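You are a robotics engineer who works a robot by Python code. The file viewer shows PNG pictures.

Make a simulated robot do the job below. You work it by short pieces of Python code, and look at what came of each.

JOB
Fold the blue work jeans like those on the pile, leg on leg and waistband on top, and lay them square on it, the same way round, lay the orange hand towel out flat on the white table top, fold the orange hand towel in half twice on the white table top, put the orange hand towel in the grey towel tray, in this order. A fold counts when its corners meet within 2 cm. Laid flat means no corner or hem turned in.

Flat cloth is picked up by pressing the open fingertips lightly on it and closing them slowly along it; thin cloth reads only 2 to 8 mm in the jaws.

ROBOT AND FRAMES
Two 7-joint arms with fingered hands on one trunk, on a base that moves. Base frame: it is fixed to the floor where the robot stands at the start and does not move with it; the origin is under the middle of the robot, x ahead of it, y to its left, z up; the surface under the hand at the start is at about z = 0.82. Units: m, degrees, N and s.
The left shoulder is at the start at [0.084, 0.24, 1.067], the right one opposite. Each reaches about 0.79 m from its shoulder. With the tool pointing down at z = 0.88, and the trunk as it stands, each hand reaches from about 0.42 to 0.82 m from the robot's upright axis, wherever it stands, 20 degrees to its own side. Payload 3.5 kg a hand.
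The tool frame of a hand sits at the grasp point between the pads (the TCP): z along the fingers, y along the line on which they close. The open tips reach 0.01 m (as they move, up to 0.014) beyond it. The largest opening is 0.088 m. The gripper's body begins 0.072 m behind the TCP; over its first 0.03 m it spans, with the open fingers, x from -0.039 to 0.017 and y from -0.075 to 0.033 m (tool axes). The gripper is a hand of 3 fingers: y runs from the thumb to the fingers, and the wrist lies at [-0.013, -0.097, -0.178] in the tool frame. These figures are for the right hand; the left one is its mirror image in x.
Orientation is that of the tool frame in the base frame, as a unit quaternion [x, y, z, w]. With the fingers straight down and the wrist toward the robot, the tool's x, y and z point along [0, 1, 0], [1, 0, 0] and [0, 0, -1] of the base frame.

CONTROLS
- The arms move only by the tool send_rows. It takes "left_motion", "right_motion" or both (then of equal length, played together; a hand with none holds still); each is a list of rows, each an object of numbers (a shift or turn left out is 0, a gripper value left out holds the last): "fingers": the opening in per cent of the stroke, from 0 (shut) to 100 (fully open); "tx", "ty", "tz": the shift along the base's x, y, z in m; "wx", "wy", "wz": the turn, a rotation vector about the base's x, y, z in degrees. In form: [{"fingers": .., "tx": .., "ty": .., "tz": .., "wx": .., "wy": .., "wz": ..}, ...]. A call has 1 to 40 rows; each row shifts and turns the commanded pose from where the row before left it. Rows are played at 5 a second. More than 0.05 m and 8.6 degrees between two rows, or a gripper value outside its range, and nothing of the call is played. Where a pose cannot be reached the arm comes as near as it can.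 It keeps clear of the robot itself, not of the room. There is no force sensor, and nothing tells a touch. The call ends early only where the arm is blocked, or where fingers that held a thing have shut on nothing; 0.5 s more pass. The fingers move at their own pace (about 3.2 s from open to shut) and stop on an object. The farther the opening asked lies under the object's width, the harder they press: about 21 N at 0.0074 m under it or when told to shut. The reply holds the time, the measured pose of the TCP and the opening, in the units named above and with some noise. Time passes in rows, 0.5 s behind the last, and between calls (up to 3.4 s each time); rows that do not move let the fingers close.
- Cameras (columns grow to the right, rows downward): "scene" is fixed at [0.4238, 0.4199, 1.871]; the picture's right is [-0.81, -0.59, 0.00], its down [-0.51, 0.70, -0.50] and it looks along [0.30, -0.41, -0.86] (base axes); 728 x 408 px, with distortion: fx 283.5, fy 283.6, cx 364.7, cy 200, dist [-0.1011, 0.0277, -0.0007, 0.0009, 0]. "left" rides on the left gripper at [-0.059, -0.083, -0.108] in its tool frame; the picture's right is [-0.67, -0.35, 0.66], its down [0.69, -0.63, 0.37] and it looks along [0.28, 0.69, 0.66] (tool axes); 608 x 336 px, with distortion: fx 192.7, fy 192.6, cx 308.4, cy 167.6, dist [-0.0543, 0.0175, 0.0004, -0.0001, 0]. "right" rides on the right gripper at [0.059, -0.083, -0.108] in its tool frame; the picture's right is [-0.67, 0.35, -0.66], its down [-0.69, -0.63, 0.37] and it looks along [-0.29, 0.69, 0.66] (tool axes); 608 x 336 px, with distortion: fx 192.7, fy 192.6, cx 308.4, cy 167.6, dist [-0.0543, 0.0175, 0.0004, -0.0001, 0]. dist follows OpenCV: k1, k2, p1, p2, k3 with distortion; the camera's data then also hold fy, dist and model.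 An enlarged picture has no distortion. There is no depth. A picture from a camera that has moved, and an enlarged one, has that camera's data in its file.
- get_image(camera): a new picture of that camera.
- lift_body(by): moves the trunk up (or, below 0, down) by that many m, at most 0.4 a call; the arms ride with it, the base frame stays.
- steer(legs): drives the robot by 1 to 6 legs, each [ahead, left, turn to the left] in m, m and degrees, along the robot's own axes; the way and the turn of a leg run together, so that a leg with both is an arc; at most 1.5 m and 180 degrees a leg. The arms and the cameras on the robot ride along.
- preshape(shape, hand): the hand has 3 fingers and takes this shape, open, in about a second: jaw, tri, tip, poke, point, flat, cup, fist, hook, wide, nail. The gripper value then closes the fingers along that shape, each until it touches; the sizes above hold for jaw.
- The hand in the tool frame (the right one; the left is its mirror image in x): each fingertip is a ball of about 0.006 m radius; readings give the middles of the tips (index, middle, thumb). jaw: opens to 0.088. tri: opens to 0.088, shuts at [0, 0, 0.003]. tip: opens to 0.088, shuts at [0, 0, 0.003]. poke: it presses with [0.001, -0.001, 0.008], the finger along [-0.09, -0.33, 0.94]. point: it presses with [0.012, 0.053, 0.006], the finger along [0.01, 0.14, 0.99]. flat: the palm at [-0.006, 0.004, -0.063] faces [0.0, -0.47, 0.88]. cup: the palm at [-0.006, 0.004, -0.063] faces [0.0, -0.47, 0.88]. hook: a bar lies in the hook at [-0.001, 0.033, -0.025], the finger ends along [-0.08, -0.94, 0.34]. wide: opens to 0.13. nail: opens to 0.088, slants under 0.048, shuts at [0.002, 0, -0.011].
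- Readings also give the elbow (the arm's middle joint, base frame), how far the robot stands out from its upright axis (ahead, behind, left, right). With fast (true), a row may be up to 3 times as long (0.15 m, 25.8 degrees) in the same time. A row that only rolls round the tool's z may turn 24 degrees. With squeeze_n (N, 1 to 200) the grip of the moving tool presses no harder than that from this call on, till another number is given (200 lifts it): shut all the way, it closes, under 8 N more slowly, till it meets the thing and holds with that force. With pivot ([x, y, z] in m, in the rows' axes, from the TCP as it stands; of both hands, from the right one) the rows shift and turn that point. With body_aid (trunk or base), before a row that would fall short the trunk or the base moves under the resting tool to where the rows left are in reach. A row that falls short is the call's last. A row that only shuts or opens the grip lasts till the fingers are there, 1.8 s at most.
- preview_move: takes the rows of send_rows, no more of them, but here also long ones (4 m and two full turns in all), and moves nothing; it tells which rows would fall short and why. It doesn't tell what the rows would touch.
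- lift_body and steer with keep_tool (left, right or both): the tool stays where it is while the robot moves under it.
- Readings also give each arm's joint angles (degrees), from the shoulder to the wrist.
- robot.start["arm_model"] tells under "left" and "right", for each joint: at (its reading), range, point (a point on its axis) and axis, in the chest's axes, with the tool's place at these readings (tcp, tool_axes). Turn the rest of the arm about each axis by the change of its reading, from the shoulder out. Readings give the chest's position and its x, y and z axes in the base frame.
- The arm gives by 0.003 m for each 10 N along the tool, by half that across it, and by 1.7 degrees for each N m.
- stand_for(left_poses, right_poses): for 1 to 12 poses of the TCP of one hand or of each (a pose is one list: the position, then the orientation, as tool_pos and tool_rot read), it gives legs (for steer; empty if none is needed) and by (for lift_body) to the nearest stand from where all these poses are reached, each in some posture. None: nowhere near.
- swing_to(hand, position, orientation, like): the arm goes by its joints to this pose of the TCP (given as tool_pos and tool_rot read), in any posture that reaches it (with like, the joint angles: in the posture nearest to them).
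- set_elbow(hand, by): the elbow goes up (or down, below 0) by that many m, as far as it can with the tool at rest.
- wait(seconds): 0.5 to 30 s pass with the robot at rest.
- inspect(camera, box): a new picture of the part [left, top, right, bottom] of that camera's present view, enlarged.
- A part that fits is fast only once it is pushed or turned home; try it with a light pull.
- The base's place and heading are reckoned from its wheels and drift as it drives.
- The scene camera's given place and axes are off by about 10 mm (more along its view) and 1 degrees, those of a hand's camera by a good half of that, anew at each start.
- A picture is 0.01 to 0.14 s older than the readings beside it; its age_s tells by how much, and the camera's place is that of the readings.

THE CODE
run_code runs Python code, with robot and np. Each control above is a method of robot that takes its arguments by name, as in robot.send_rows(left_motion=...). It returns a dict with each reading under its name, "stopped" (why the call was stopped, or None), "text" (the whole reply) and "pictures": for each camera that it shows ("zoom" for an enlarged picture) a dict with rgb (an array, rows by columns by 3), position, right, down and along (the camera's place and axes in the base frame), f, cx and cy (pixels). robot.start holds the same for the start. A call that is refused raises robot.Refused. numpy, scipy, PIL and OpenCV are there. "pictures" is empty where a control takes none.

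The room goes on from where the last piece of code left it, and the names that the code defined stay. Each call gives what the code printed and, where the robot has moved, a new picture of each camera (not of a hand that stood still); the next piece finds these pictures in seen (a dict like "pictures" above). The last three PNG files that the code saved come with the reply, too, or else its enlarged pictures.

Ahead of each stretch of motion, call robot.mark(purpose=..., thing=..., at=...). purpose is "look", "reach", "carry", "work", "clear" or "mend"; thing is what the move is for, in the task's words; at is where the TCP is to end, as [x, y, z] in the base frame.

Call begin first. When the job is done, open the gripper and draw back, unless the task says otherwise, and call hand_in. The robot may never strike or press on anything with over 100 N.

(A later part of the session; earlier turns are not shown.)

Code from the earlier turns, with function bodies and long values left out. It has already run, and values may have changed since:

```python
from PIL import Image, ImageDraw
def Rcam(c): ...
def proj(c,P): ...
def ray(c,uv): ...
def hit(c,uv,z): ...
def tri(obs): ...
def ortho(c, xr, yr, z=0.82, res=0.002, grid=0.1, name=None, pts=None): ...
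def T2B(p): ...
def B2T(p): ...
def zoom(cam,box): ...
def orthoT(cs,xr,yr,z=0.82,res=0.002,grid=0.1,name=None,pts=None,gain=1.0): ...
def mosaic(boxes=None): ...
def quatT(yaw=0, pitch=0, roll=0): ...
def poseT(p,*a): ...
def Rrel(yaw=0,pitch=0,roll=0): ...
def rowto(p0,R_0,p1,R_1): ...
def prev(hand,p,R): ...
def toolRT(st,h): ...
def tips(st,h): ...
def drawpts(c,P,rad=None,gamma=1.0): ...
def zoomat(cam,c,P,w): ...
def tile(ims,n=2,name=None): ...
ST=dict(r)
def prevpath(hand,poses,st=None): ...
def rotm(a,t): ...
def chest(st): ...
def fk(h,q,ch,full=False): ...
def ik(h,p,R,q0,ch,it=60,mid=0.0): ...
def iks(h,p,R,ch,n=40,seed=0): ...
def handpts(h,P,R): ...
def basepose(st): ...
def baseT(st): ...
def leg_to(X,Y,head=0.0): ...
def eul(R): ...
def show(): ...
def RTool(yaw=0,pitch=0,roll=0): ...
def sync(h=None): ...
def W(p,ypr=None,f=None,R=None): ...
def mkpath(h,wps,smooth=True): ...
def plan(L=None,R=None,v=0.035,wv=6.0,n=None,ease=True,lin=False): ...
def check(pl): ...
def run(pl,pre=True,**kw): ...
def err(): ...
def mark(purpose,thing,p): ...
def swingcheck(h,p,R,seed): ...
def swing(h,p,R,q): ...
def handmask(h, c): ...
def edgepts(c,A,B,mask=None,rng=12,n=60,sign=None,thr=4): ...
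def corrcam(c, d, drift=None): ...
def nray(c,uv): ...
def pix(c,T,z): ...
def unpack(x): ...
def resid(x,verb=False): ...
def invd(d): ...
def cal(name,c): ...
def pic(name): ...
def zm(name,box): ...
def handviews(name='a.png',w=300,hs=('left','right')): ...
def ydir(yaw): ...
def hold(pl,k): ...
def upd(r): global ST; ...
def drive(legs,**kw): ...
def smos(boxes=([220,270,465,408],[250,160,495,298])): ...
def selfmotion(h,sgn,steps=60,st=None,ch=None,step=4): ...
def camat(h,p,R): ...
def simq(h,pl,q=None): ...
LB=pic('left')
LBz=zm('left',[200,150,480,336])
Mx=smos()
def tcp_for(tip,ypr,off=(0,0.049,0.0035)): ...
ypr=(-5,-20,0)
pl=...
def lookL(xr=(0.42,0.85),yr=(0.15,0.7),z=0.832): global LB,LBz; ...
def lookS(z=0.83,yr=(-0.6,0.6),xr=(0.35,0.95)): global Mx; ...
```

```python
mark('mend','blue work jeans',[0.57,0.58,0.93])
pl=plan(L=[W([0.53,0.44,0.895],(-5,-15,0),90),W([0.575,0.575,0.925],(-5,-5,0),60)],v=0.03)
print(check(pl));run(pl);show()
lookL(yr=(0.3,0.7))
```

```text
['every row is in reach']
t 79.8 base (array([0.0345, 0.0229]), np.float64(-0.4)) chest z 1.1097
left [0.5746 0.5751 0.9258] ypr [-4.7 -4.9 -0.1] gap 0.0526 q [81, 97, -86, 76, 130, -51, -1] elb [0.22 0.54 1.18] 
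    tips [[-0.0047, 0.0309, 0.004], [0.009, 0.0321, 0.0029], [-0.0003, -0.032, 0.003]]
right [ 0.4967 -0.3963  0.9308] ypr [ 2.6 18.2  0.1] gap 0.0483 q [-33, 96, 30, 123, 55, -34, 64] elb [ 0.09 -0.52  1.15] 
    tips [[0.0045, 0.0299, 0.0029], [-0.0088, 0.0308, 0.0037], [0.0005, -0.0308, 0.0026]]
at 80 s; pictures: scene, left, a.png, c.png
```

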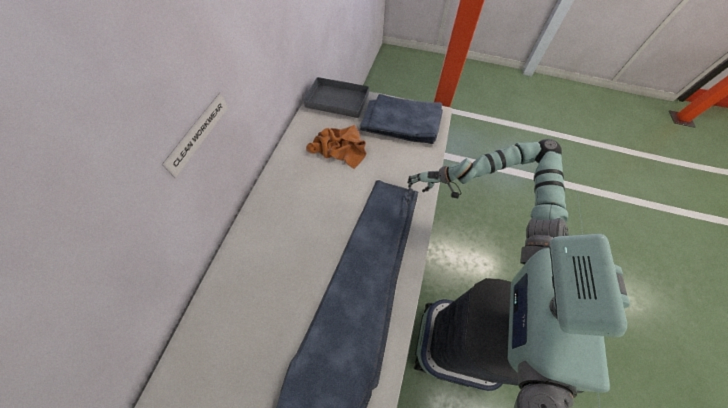

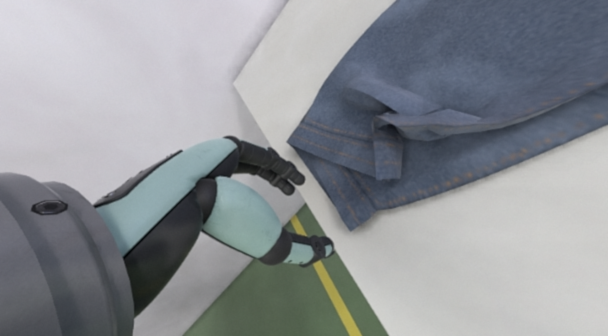

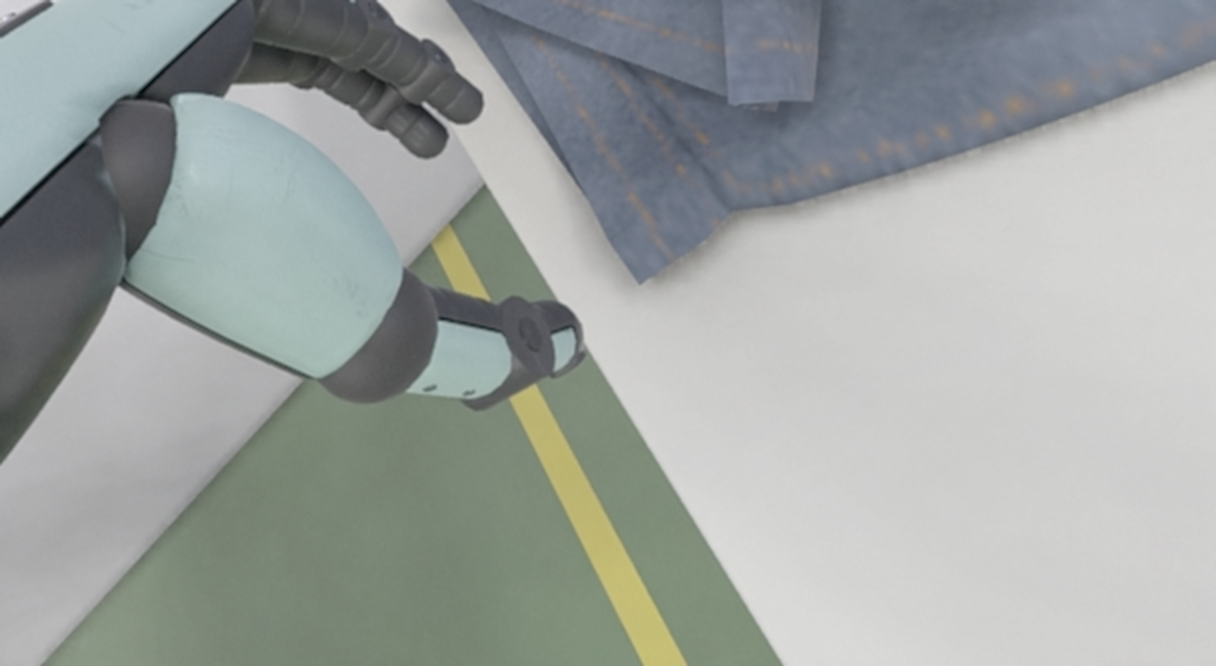

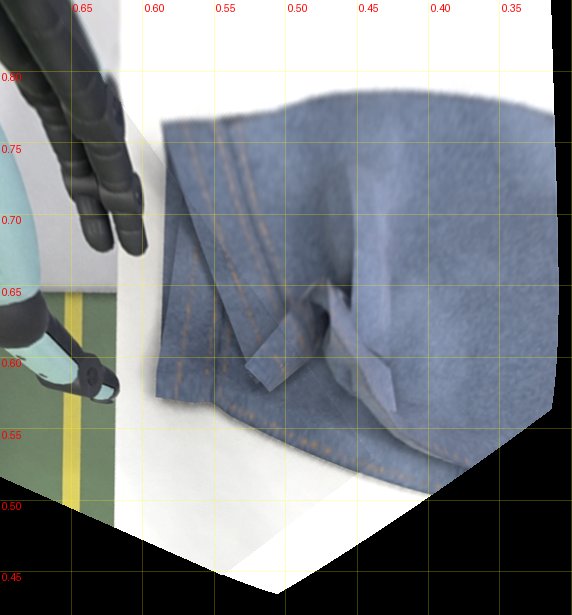

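```python
pW=np.array([0.598,0.508,0.8355])
pl=plan(L=[W(pW+[0,0.01,0.045],(42,0,0),38),W(pW+[0,0,0.02],(50,0,0),36),W(pW,None,36)],v=0.02,wv=7)
print(check(pl));mark('mend','blue work jeans',pW);run(pl);show();err();handviews(hs=('left',))
```

```text
['every row is in reach']
t 82.7 base (array([0.0345, 0.0229]), np.float64(-0.4)) chest z 1.1091
left [0.598  0.5074 0.8363] ypr [50.   0.1  0.2] gap 0.0321 q [86, 84, -99, 92, 75, -67, 115] elb [0.28 0.51 1.15] 
    tips [[-0.0049, 0.0219, 0.0039], [0.0092, 0.0216, 0.0032], [0.0004, -0.0224, 0.0027]]
right [ 0.4967 -0.3967  0.9306] ypr [ 2.6 18.2  0.1] gap 0.0483 q [-33, 96, 30, 123, 55, -34, 64] elb [ 0.09 -0.52  1.15] 
    tips [[0.0045, 0.0299, 0.0029], [-0.0088, 0.0308, 0.0037], [0.0005, -0.0308, 0.0026]]
left meas-cmd mm [-0.  -0.6  0.8]
right meas-cmd mm [ 1.7 -1.7  0.6]
at 83 s; pictures: scene, left, a.png
```

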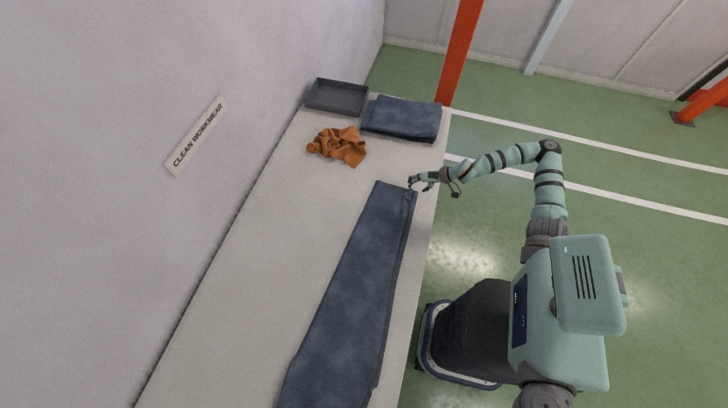

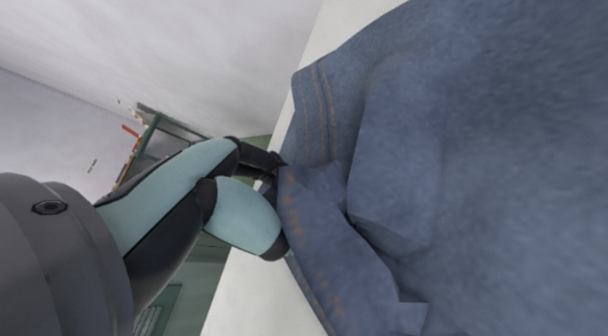

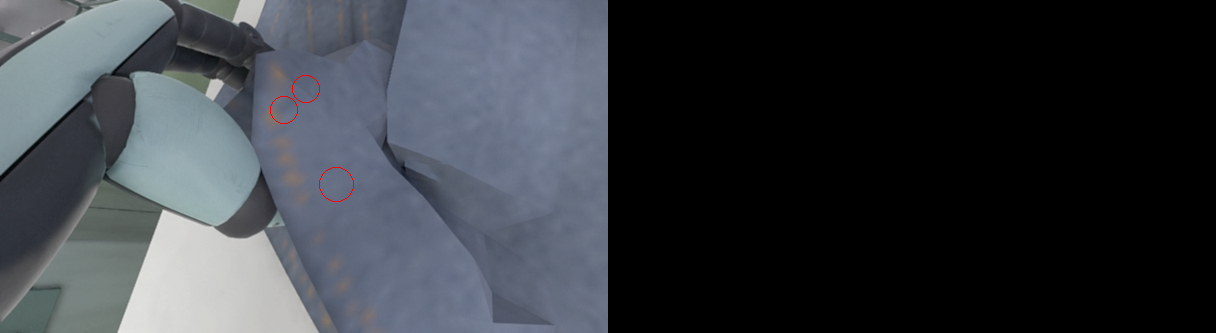

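```python
pl=hold(plan(L=[W(pW-[0,0,0.001],None,3)],n=8,ease=False),3)
run(pl);show();err()
```

```text
t 85.8 base (array([0.0345, 0.0229]), np.float64(-0.4)) chest z 1.1091
left [0.5978 0.5079 0.8365] ypr [50.   0.1  0.1] gap 0.0034 q [86, 84, -99, 92, 75, -67, 115] elb [0.28 0.51 1.15] 
    tips [[-0.0049, 0.0081, 0.0045], [0.009, 0.0065, 0.0022], [0.0, -0.0059, 0.0034]]
right [ 0.4967 -0.3968  0.9305] ypr [ 2.6 18.2  0.1] gap 0.0483 q [-33, 96, 30, 123, 55, -34, 64] elb [ 0.09 -0.52  1.15] 
    tips [[0.0045, 0.0299, 0.0029], [-0.0088, 0.0308, 0.0037], [0.0005, -0.0308, 0.0026]]
left meas-cmd mm [-0.2 -0.1  2. ]
right meas-cmd mm [ 1.7 -1.8  0.5]
at 86 s; pictures: scene, left
```

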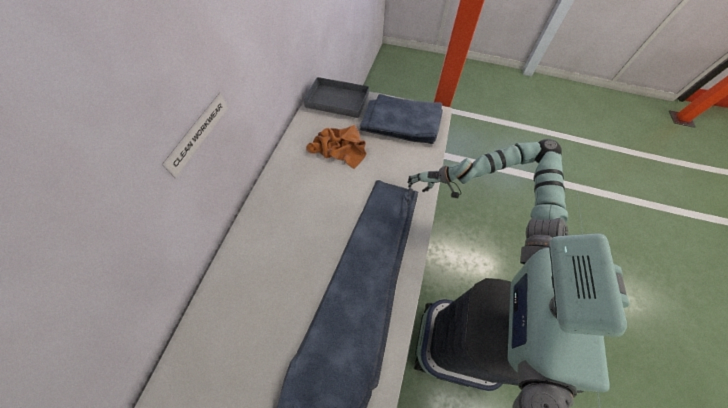

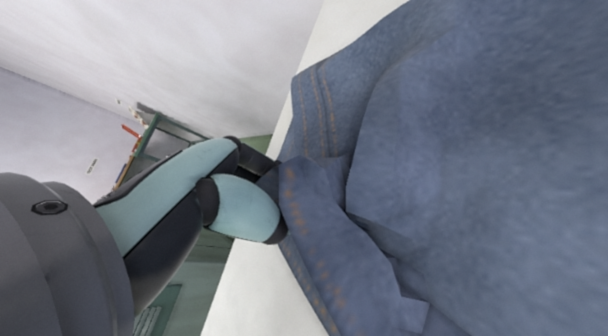

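```python
pl=plan(L=[W([0.596,0.514,0.847],(45,0,0)),W([0.588,0.545,0.848],(25,0,0))],v=0.012,wv=5)
run(pl);show();err();lookL(yr=(0.3,0.7))
```

```text
t 87.7 base (array([0.0345, 0.0229]), np.float64(-0.4)) chest z 1.1087
left [0.5878 0.5445 0.8488] ypr [25.   0.1  0. ] gap 0.0004 q [84, 92, -100, 90, 76, -40, 73] elb [0.24 0.53 1.16] 
    tips [[-0.0045, 0.0076, 0.0043], [0.0091, 0.0066, 0.0033], [-0.0001, -0.0076, 0.0024]]
right [ 0.4968 -0.3964  0.9307] ypr [ 2.6 18.2  0.1] gap 0.0483 q [-33, 96, 30, 123, 55, -34, 63] elb [ 0.09 -0.52  1.15] 
    tips [[0.0045, 0.0299, 0.0029], [-0.0088, 0.0308, 0.0037], [0.0005, -0.0308, 0.0026]]
left meas-cmd mm [-0.2 -0.5  0.8]
right meas-cmd mm [ 1.8 -1.4  0.7]
at 88 s; pictures: scene, left, a.png, c.png
```

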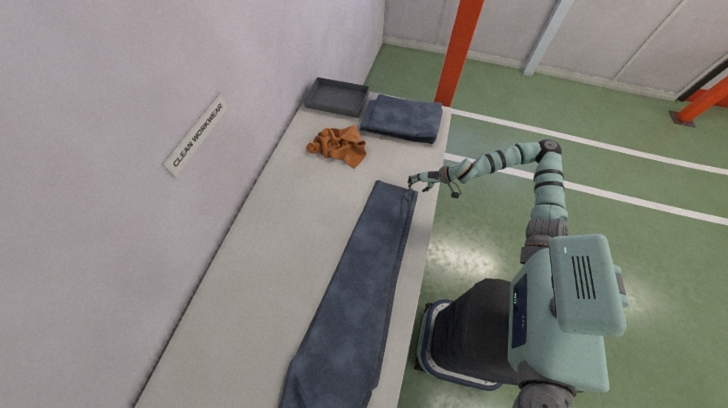

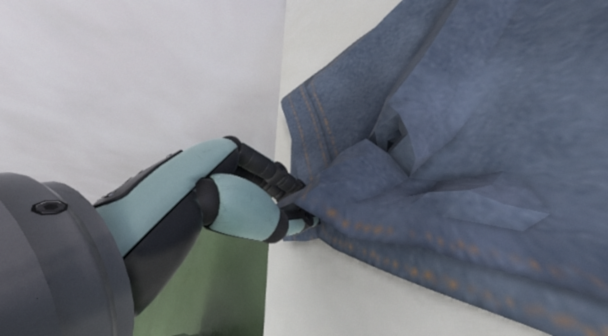

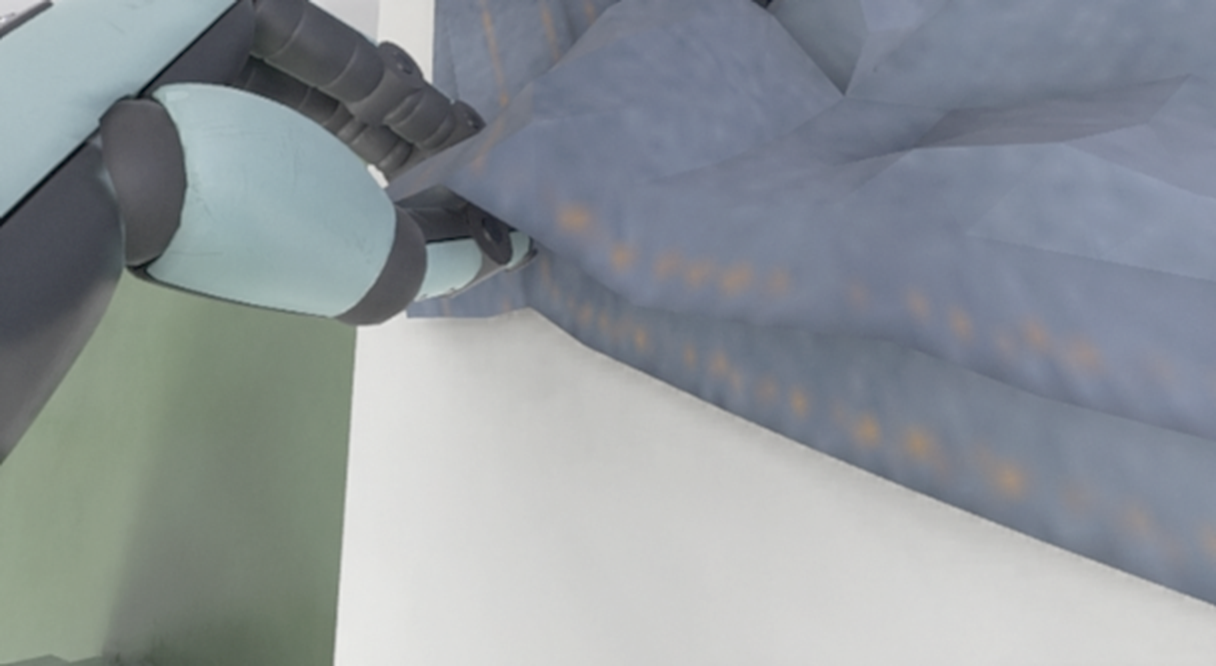

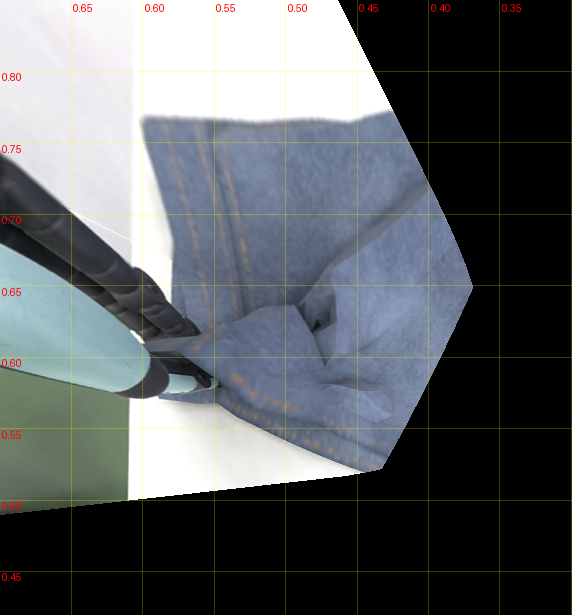

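```python
pl=plan(L=[W([0.578,0.574,0.85],(2,0,0))],v=0.01,wv=4)
print(check(pl));run(pl);show();err();lookL(yr=(0.3,0.7));lookS()
```

```text
['every row is in reach']
t 89.9 base (array([0.0345, 0.0229]), np.float64(-0.4)) chest z 1.1087
left [0.5781 0.5738 0.8504] ypr [ 1.7 -0.1 -0.1] gap 0.0004 q [76, 95, -93, 79, 119, -29, 3] elb [0.22 0.54 1.16] 
    tips [[-0.0045, 0.0076, 0.0043], [0.0091, 0.0066, 0.0033], [-0.0008, -0.008, 0.0027]]
right [ 0.4967 -0.3965  0.9307] ypr [ 2.6 18.2  0.1] gap 0.0483 q [-33, 96, 30, 123, 55, -34, 63] elb [ 0.09 -0.52  1.15] 
    tips [[0.0045, 0.0299, 0.0029], [-0.0088, 0.0308, 0.0037], [0.0005, -0.0308, 0.0026]]
left meas-cmd mm [ 0.1 -0.2  0.4]
right meas-cmd mm [ 1.7 -1.5  0.7]
at 90 s; pictures: scene, left, a.png, c.png, b.png
```

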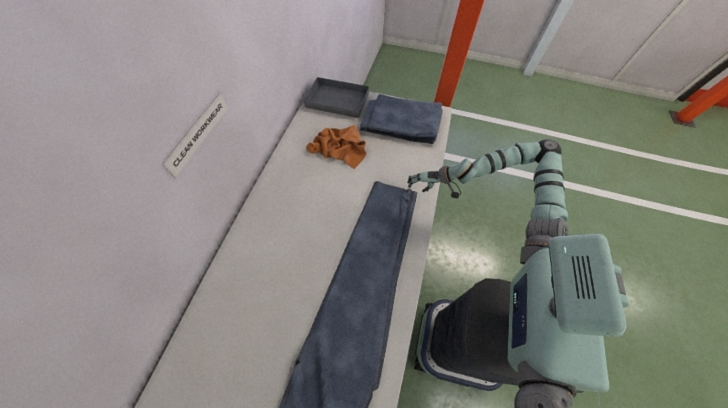

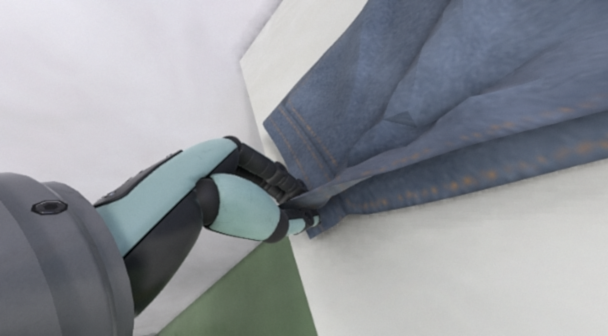

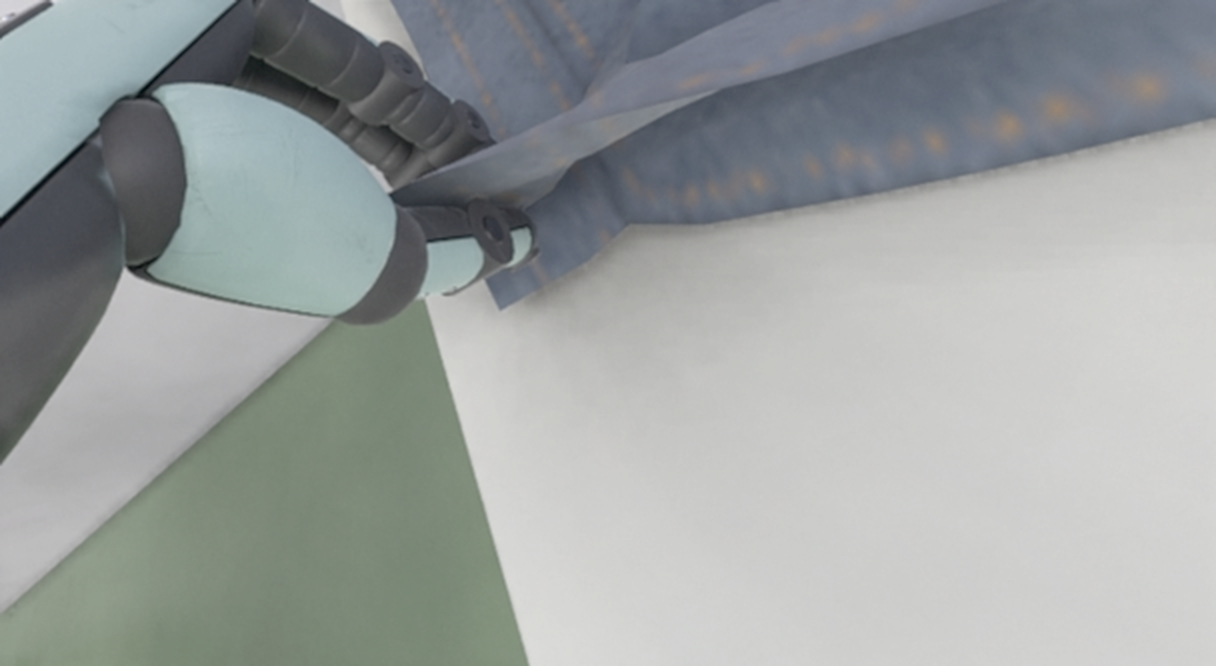

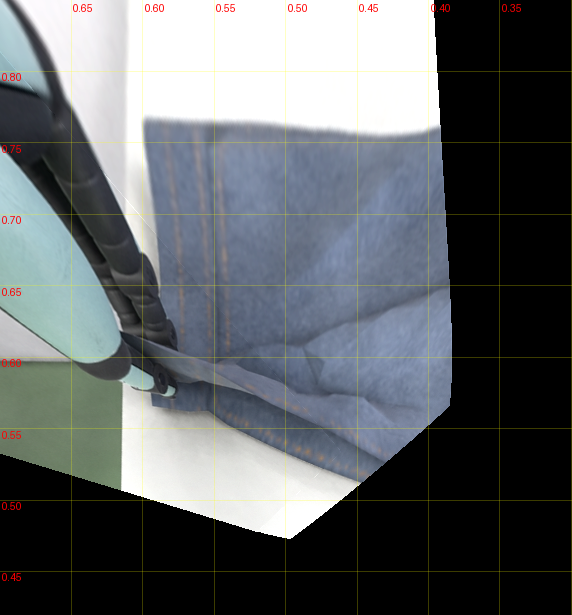

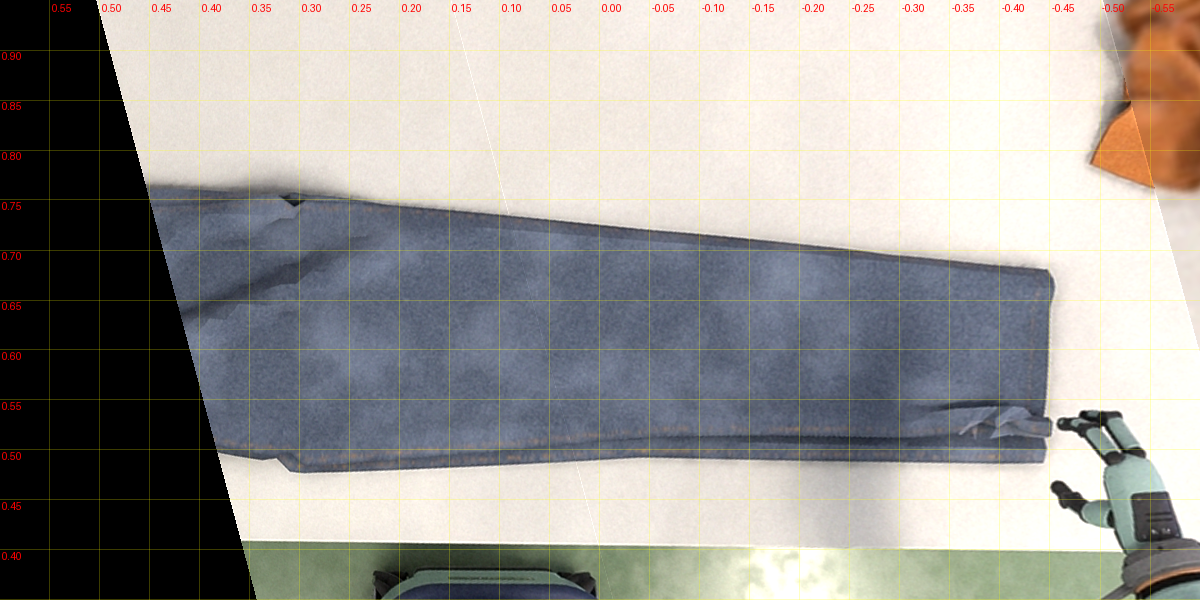

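```python
mark('clear','blue work jeans',[0.565,0.585,0.925])
pl=plan(L=[W([0.58,0.574,0.846],(0,0,0),6),W([0.578,0.575,0.849],None,45),W([0.565,0.585,0.925],(-5,-5,0),55)],v=0.02)
pl0=plan(L=[W([0.579,0.574,0.847],(0,0,0),42)],n=7,ease=False);run(pl0)
pl=plan(L=[W([0.566,0.58,0.87],None,50),W([0.565,0.585,0.925],(-5,-5,0),55)],v=0.025);run(pl);show()
LB=pic('left');LBz=zm('left',[270,30,608,250]);drawpts(LBz,[],gamma=0.65).resize((1216,666),Image.LANCZOS).save('a.png')
orthoT([LB,LBz],(0.42,0.85),(0.25,0.7),z=0.828,res=0.0007,grid=0.05,name='c.png',gain=1.3);lookS()
```

```text
t 93.6 base (array([0.0345, 0.0229]), np.float64(-0.4)) chest z 1.1087
left [0.5642 0.5854 0.9256] ypr [-5.2 -5.  -0.1] gap 0.0471 q [80, 99, -85, 76, 132, -52, -4] elb [0.21 0.54 1.18] 
    tips [[-0.0052, 0.03, 0.0038], [0.0088, 0.0298, 0.0034], [0.0001, -0.0307, 0.0013]]
right [ 0.4967 -0.3962  0.9308] ypr [ 2.7 18.   0.1] gap 0.0483 q [-33, 96, 30, 123, 55, -34, 63] elb [ 0.09 -0.52  1.15] 
    tips [[0.0045, 0.0299, 0.0029], [-0.0088, 0.0308, 0.0037], [0.0005, -0.0308, 0.0026]]
at 94 s; pictures: scene, left, a.png, c.png, b.png
```

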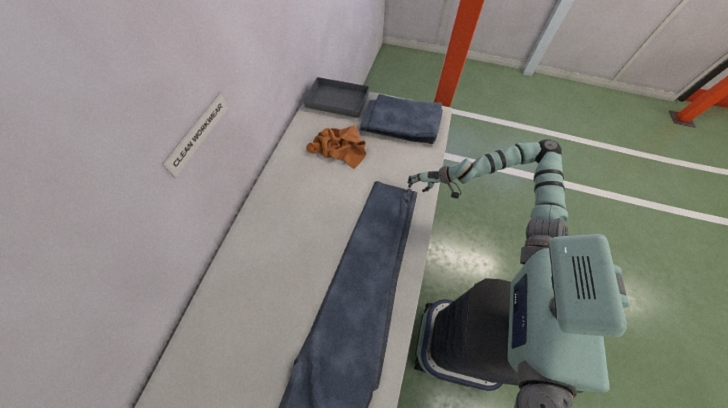

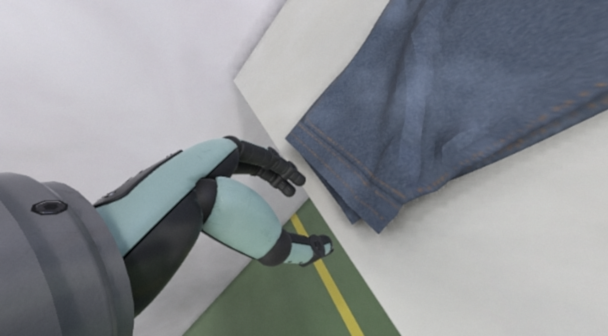

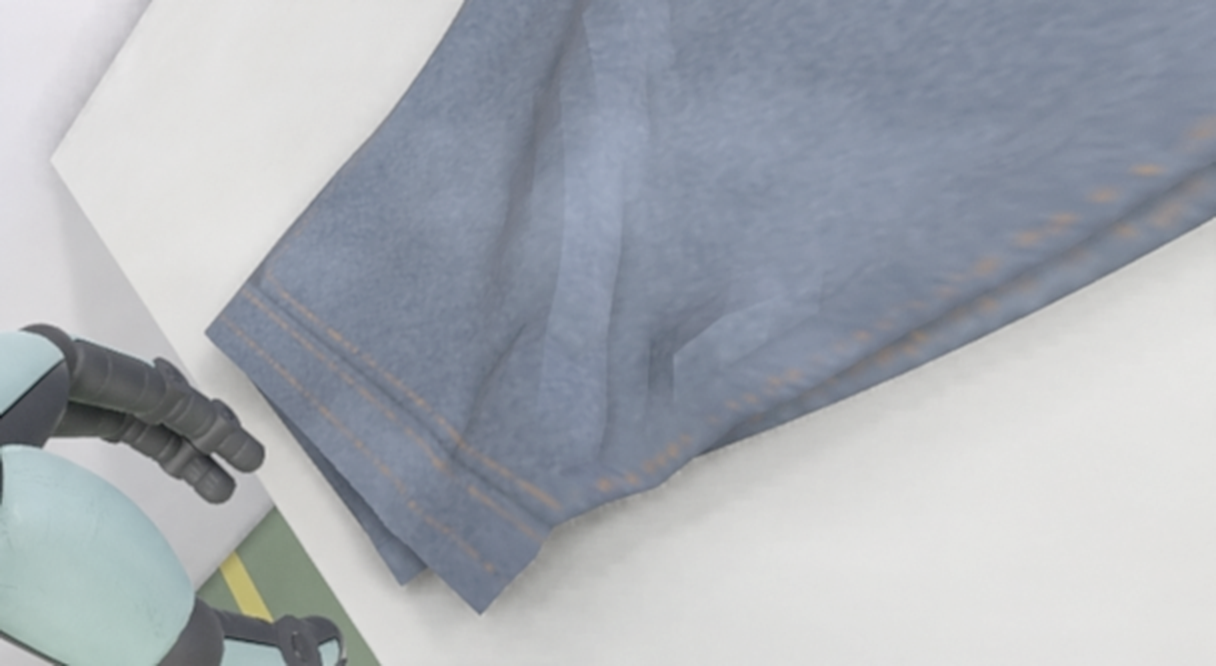

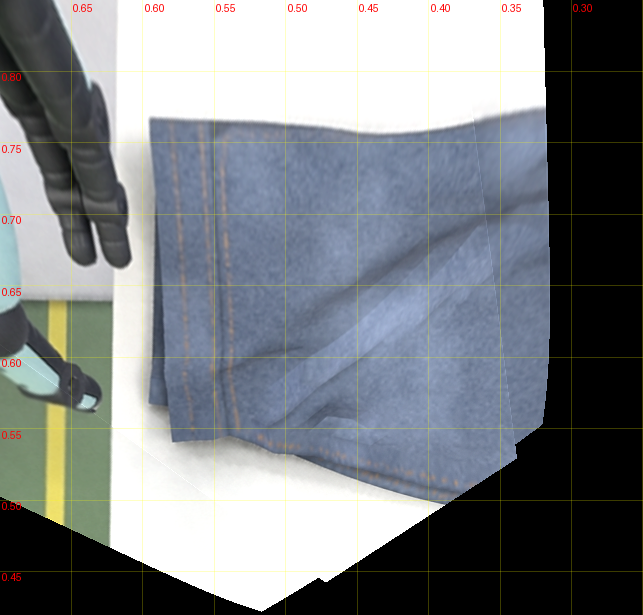

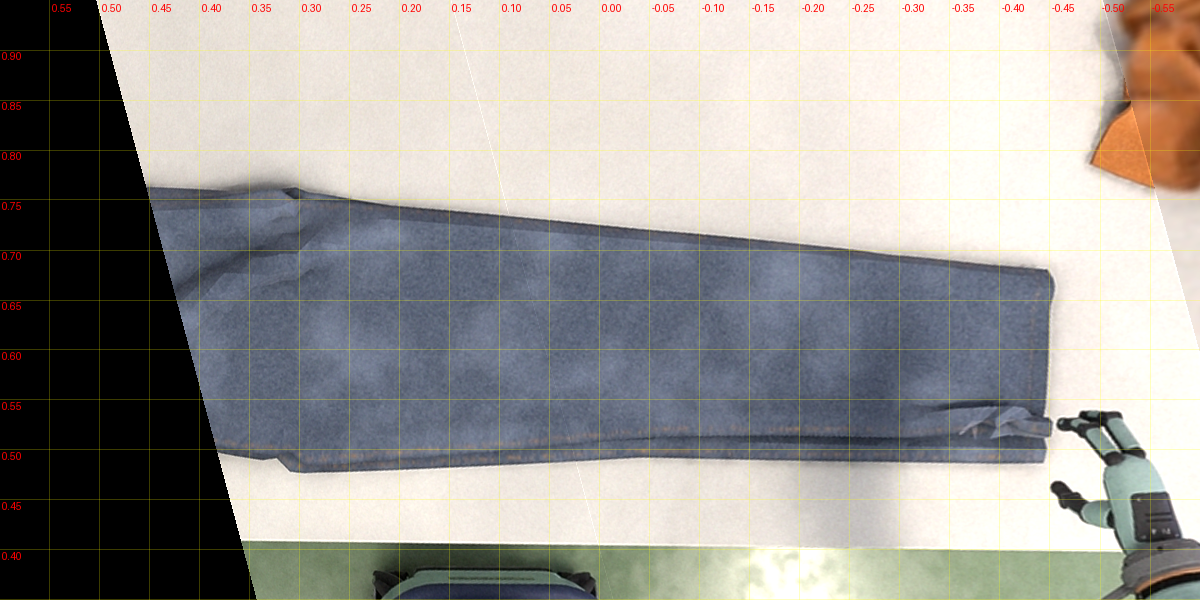

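```python
pA=np.array([0.655,0.562,0.8335]);pB=np.array([0.540,-0.395,0.8335])
pl=plan(L=[W(pA+[-0.02,0.005,0.05],(0,0,0),35),W(pA+[0,0,0.015],None,25),W(pA,None,25)],R=[W(pB+[-0.01,0,0.05],(0,4,0),42),W(pB+[0,0,0.02],(0,0,0),34),W(pB,None,34)],v=0.018)
print(check(pl));mark('mend','blue work jeans',pA);run(pl);show();err();handviews()
```

```text
['every row is in reach']
t 96.1 base (array([0.0345, 0.0229]), np.float64(-0.4)) chest z 1.1088
left [0.6545 0.5623 0.8366] ypr [-0.2  0.3  0.1] gap 0.0199 q [75, 78, -88, 57, 128, -36, -6] elb [0.29 0.51 1.11] 
    tips [[-0.0051, 0.0145, 0.0023], [0.009, 0.0178, 0.0042], [-0.0003, -0.0142, 0.0012]]
right [ 0.5411 -0.3968  0.8351] ypr [-0.1  0.2 -0.1] gap 0.0296 q [-57, 135, 29, 100, 55, -14, 83] elb [ 0.25 -0.45  1.22] 
    tips [[0.0049, 0.0198, 0.0039], [-0.0087, 0.0216, 0.0036], [-0.0002, -0.0209, 0.0024]]
left meas-cmd mm [-0.5  0.3  3.1]
right meas-cmd mm [ 1.1 -1.8  1.6]
at 96 s; pictures: scene, right, left, a.png
```

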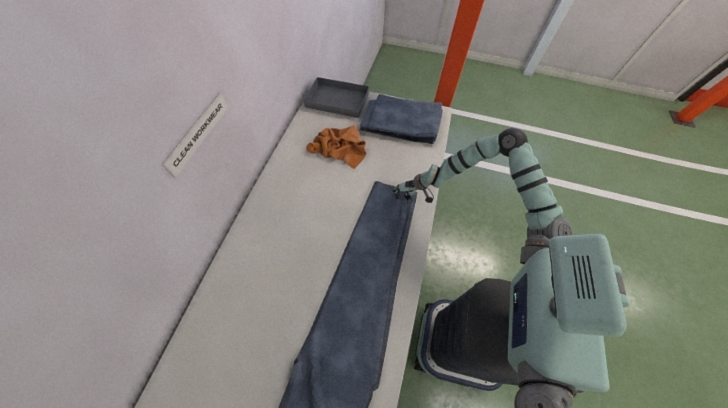

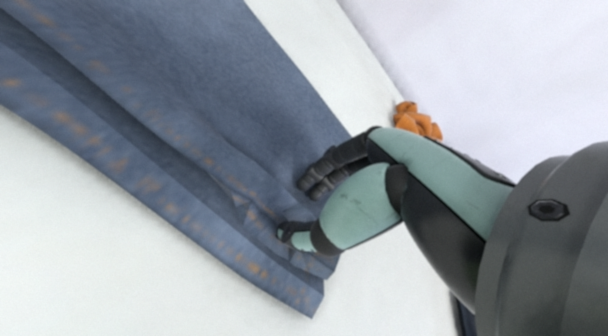

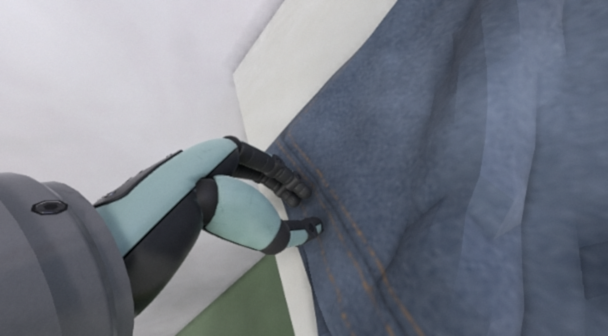

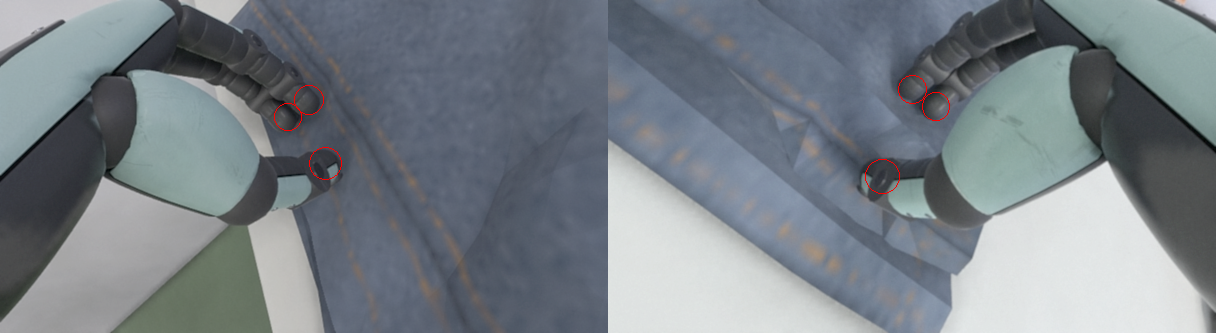

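```python
pl=hold(plan(L=[W(pA+[0.001,0,0.0018]),W(pA+[0.021,0.010,0.0018])],R=[W(pB+[-0.002,0,-0.0005],None,38),W(pB+[-0.018,0,-0.0005],None,60)],n=8,ease=False),1)
run(pl);show();err();handviews()
LB=pic('left');orthoT([LB],(0.42,0.85),(0.25,0.7),z=0.828,res=0.0007,grid=0.05,name='c.png',gain=1.3);lookS()
```

```text
t 98.4 base (array([0.0346, 0.0229]), np.float64(-0.4)) chest z 1.1086
left [0.6753 0.5723 0.8363] ypr [-0.2  0.2 -0. ] gap 0.0177 q [74, 72, -84, 44, 134, -43, -12] elb [0.32 0.49 1.1 ] 
    tips [[-0.0055, 0.0107, 0.0018], [0.0084, 0.0135, 0.003], [-0.0008, -0.0117, 0.0027]]
right [ 0.5236 -0.3969  0.8343] ypr [-0.1  0.3 -0.2] gap 0.0477 q [-56, 130, 30, 105, 52, -17, 84] elb [ 0.23 -0.46  1.22] 
    tips [[0.0037, 0.0304, 0.0036], [-0.009, 0.0332, 0.0027], [-0.0001, -0.0255, 0.0027]]
left meas-cmd mm [-0.7  0.3  1. ]
right meas-cmd mm [ 1.6 -1.9  1.3]
at 99 s; pictures: scene, right, left, a.png, c.png, b.png
```

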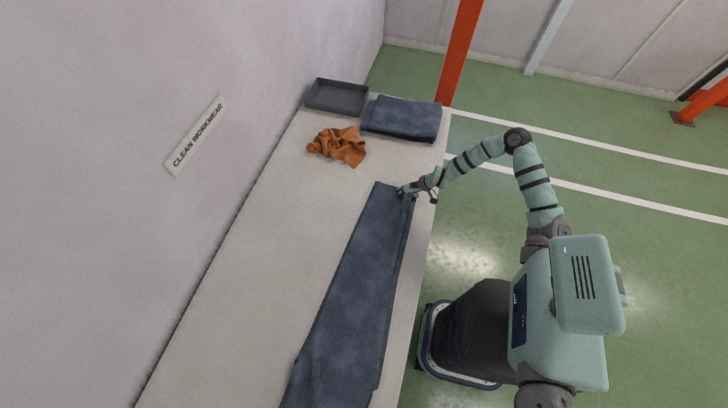

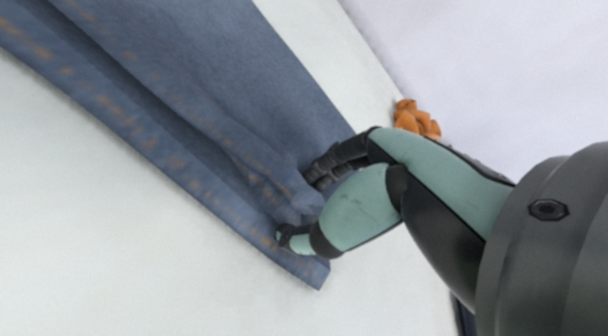

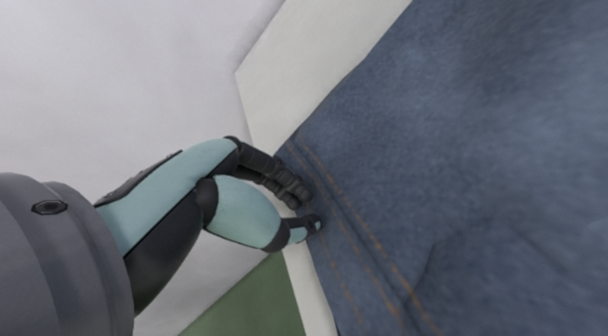

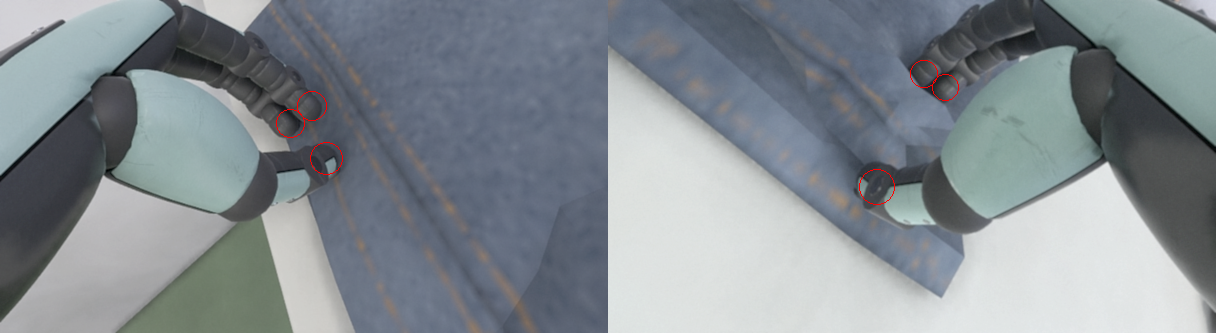

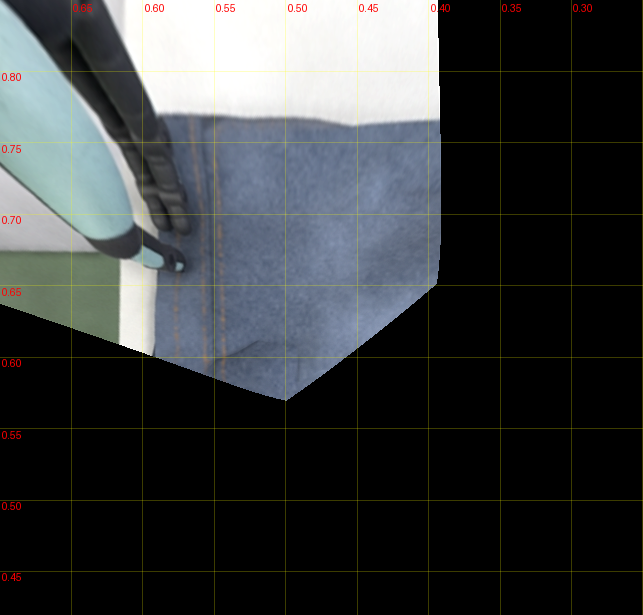

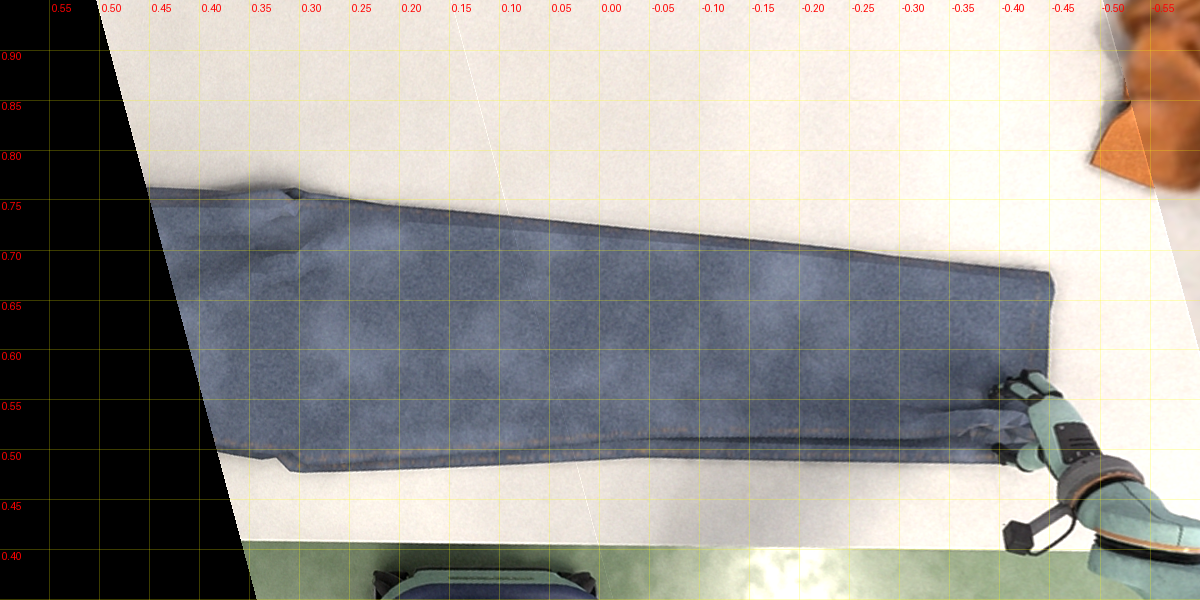

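```python
mark('clear','blue work jeans',[0.60,0.56,0.91])
pl=plan(L=[W([0.67,0.572,0.86]),W([0.60,0.56,0.91],(-5,-3,0),36)],R=[W([0.522,-0.395,0.86]),W([0.51,-0.41,0.885],(0,3,0),40)],v=0.025);run(pl);show()
LB=pic('left');LBz=zm('left',[270,90,608,336])
a=orthoT([LB,LBz],(0.48,0.8),(0.35,0.7),z=0.826,res=0.0005,grid=0.05,gain=1.3)
RB=pic('right');RBz=zm('right',[130,120,380,336])
b=orthoT([RB,RBz],(0.43,0.75),(-0.55,-0.25),z=0.826,res=0.0005,grid=0.05,gain=1.3);tile([a,b],2,'c.png')
drawpts(RBz,[],gamma=0.65).resize((1216,666),Image.LANCZOS).save('a.png')
```

```text
t 100.5 base (array([0.0346, 0.0229]), np.float64(-0.4)) chest z 1.108
left [0.599  0.5599 0.9104] ypr [-5.1 -2.9  0.1] gap 0.0312 q [83, 94, -89, 74, 128, -46, -1] elb [0.24 0.53 1.17] 
    tips [[-0.0045, 0.0218, 0.0032], [0.0086, 0.0212, 0.0029], [-0.0003, -0.0217, 0.0021]]
right [ 0.5118 -0.4115  0.8858] ypr [ 0.   3.3 -0.1] gap 0.0355 q [-28, 124, 8, 111, 65, -18, 69] elb [ 0.18 -0.47  1.24] 
    tips [[0.0048, 0.0229, 0.0032], [-0.0088, 0.0241, 0.0027], [-0.0003, -0.0235, 0.0025]]
at 100 s; pictures: scene, right, left, c.png, a.png
```

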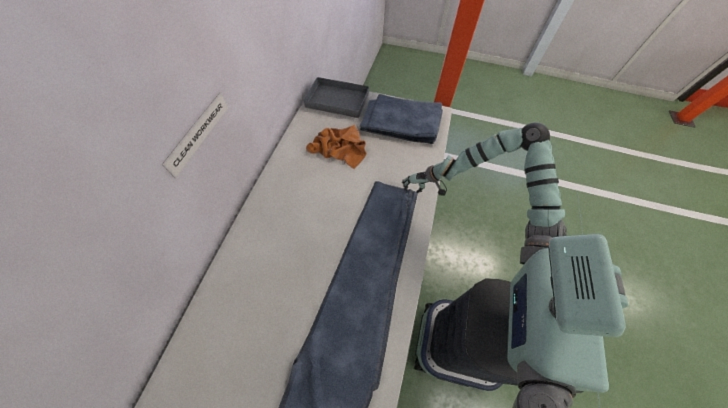

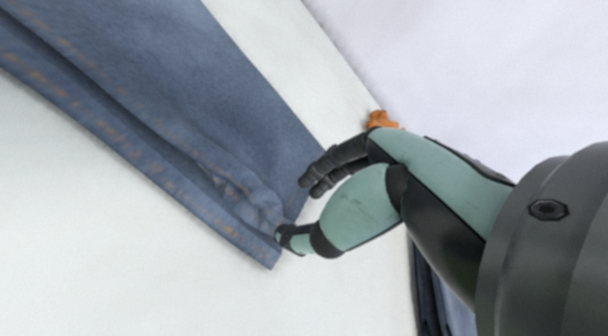

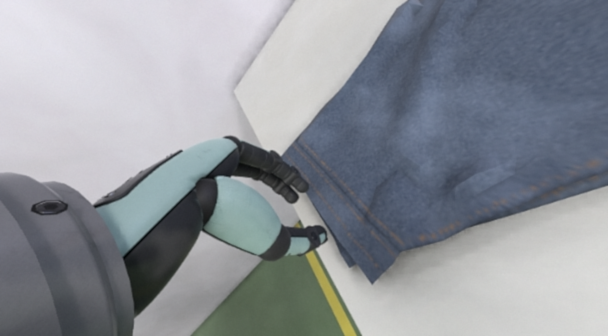

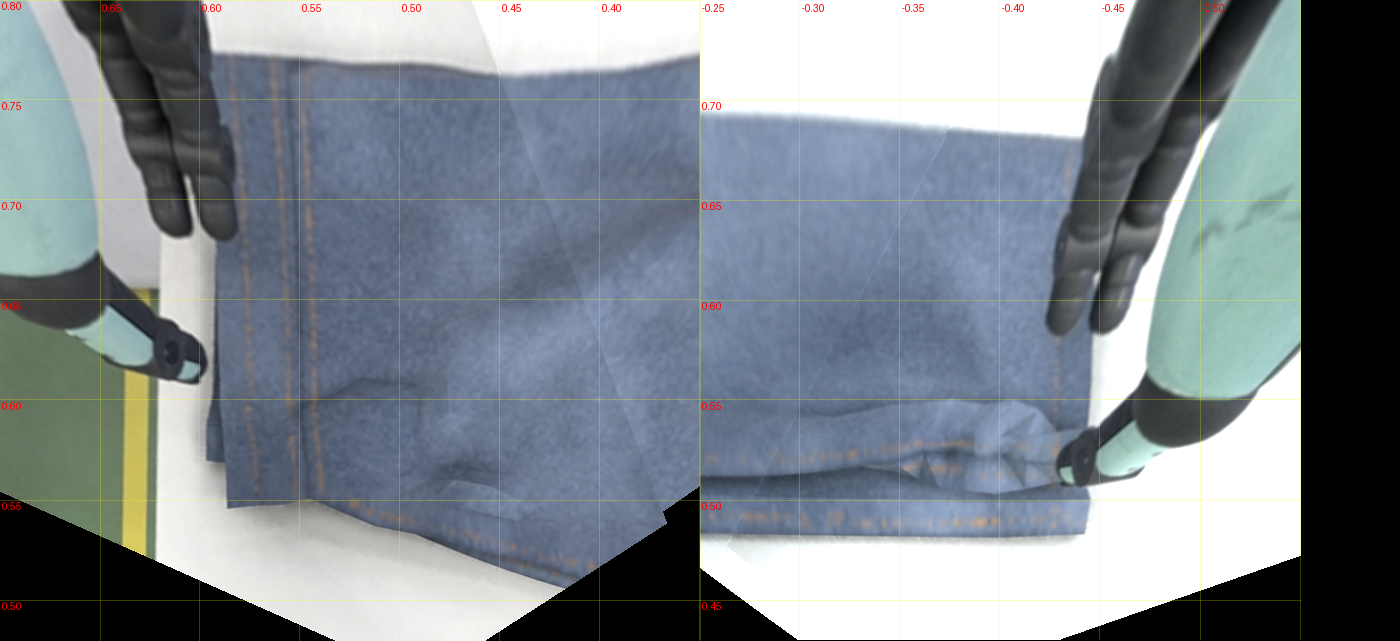

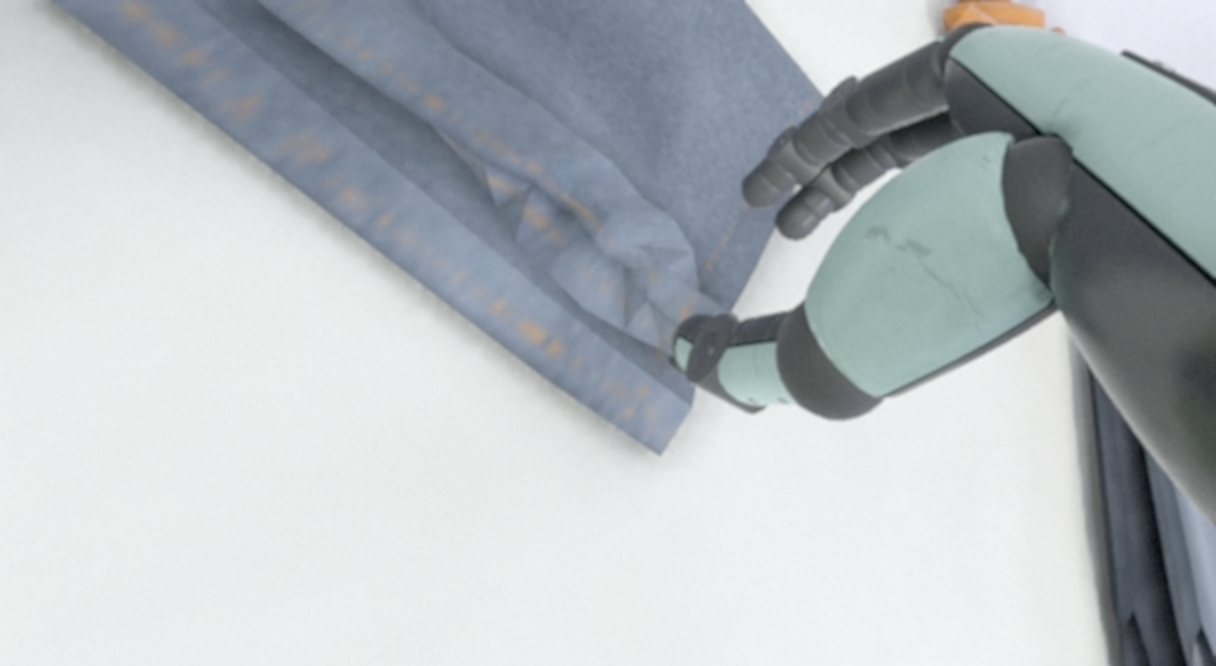

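```python
mark('mend','blue work jeans',[0.541,0.572,0.832])
pl=plan(L=[W([0.52,0.565,0.875],(0,0,0)),W([0.506,0.566,0.834]),W([0.52,0.568,0.832]),W([0.542,0.573,0.832])],v=0.014)
print(check(pl));run(pl);show();err()
LB=pic('left');LBz=zm('left',[220,100,460,300])
orthoT([LB,LBz],(0.48,0.8),(0.35,0.7),z=0.826,res=0.0005,grid=0.05,gain=1.3,name='c.png')
drawpts(LBz,[],gamma=0.65).resize((1216,666),Image.LANCZOS).save('a.png')
```

```text
['every row is in reach']
t 103.8 base (array([0.0345, 0.0229]), np.float64(-0.4)) chest z 1.1081
left [0.541  0.5728 0.8329] ypr [-0.2  0.1 -0.2] gap 0.0308 q [70, 100, -92, 87, 119, -23, -2] elb [0.2  0.55 1.16] 
    tips [[-0.0055, 0.0217, 0.0042], [0.009, 0.0211, 0.0036], [-0.0003, -0.0217, 0.0021]]
right [ 0.5117 -0.4115  0.8856] ypr [ 0.   3.3 -0.1] gap 0.0355 q [-28, 124, 9, 111, 65, -18, 69] elb [ 0.18 -0.47  1.24] 
    tips [[0.0048, 0.0229, 0.0032], [-0.0088, 0.0241, 0.0027], [-0.0003, -0.0235, 0.0025]]
left meas-cmd mm [-1.  -0.2  0.9]
right meas-cmd mm [ 1.7 -1.5  0.6]
at 104 s; pictures: scene, left, c.png, a.png
```

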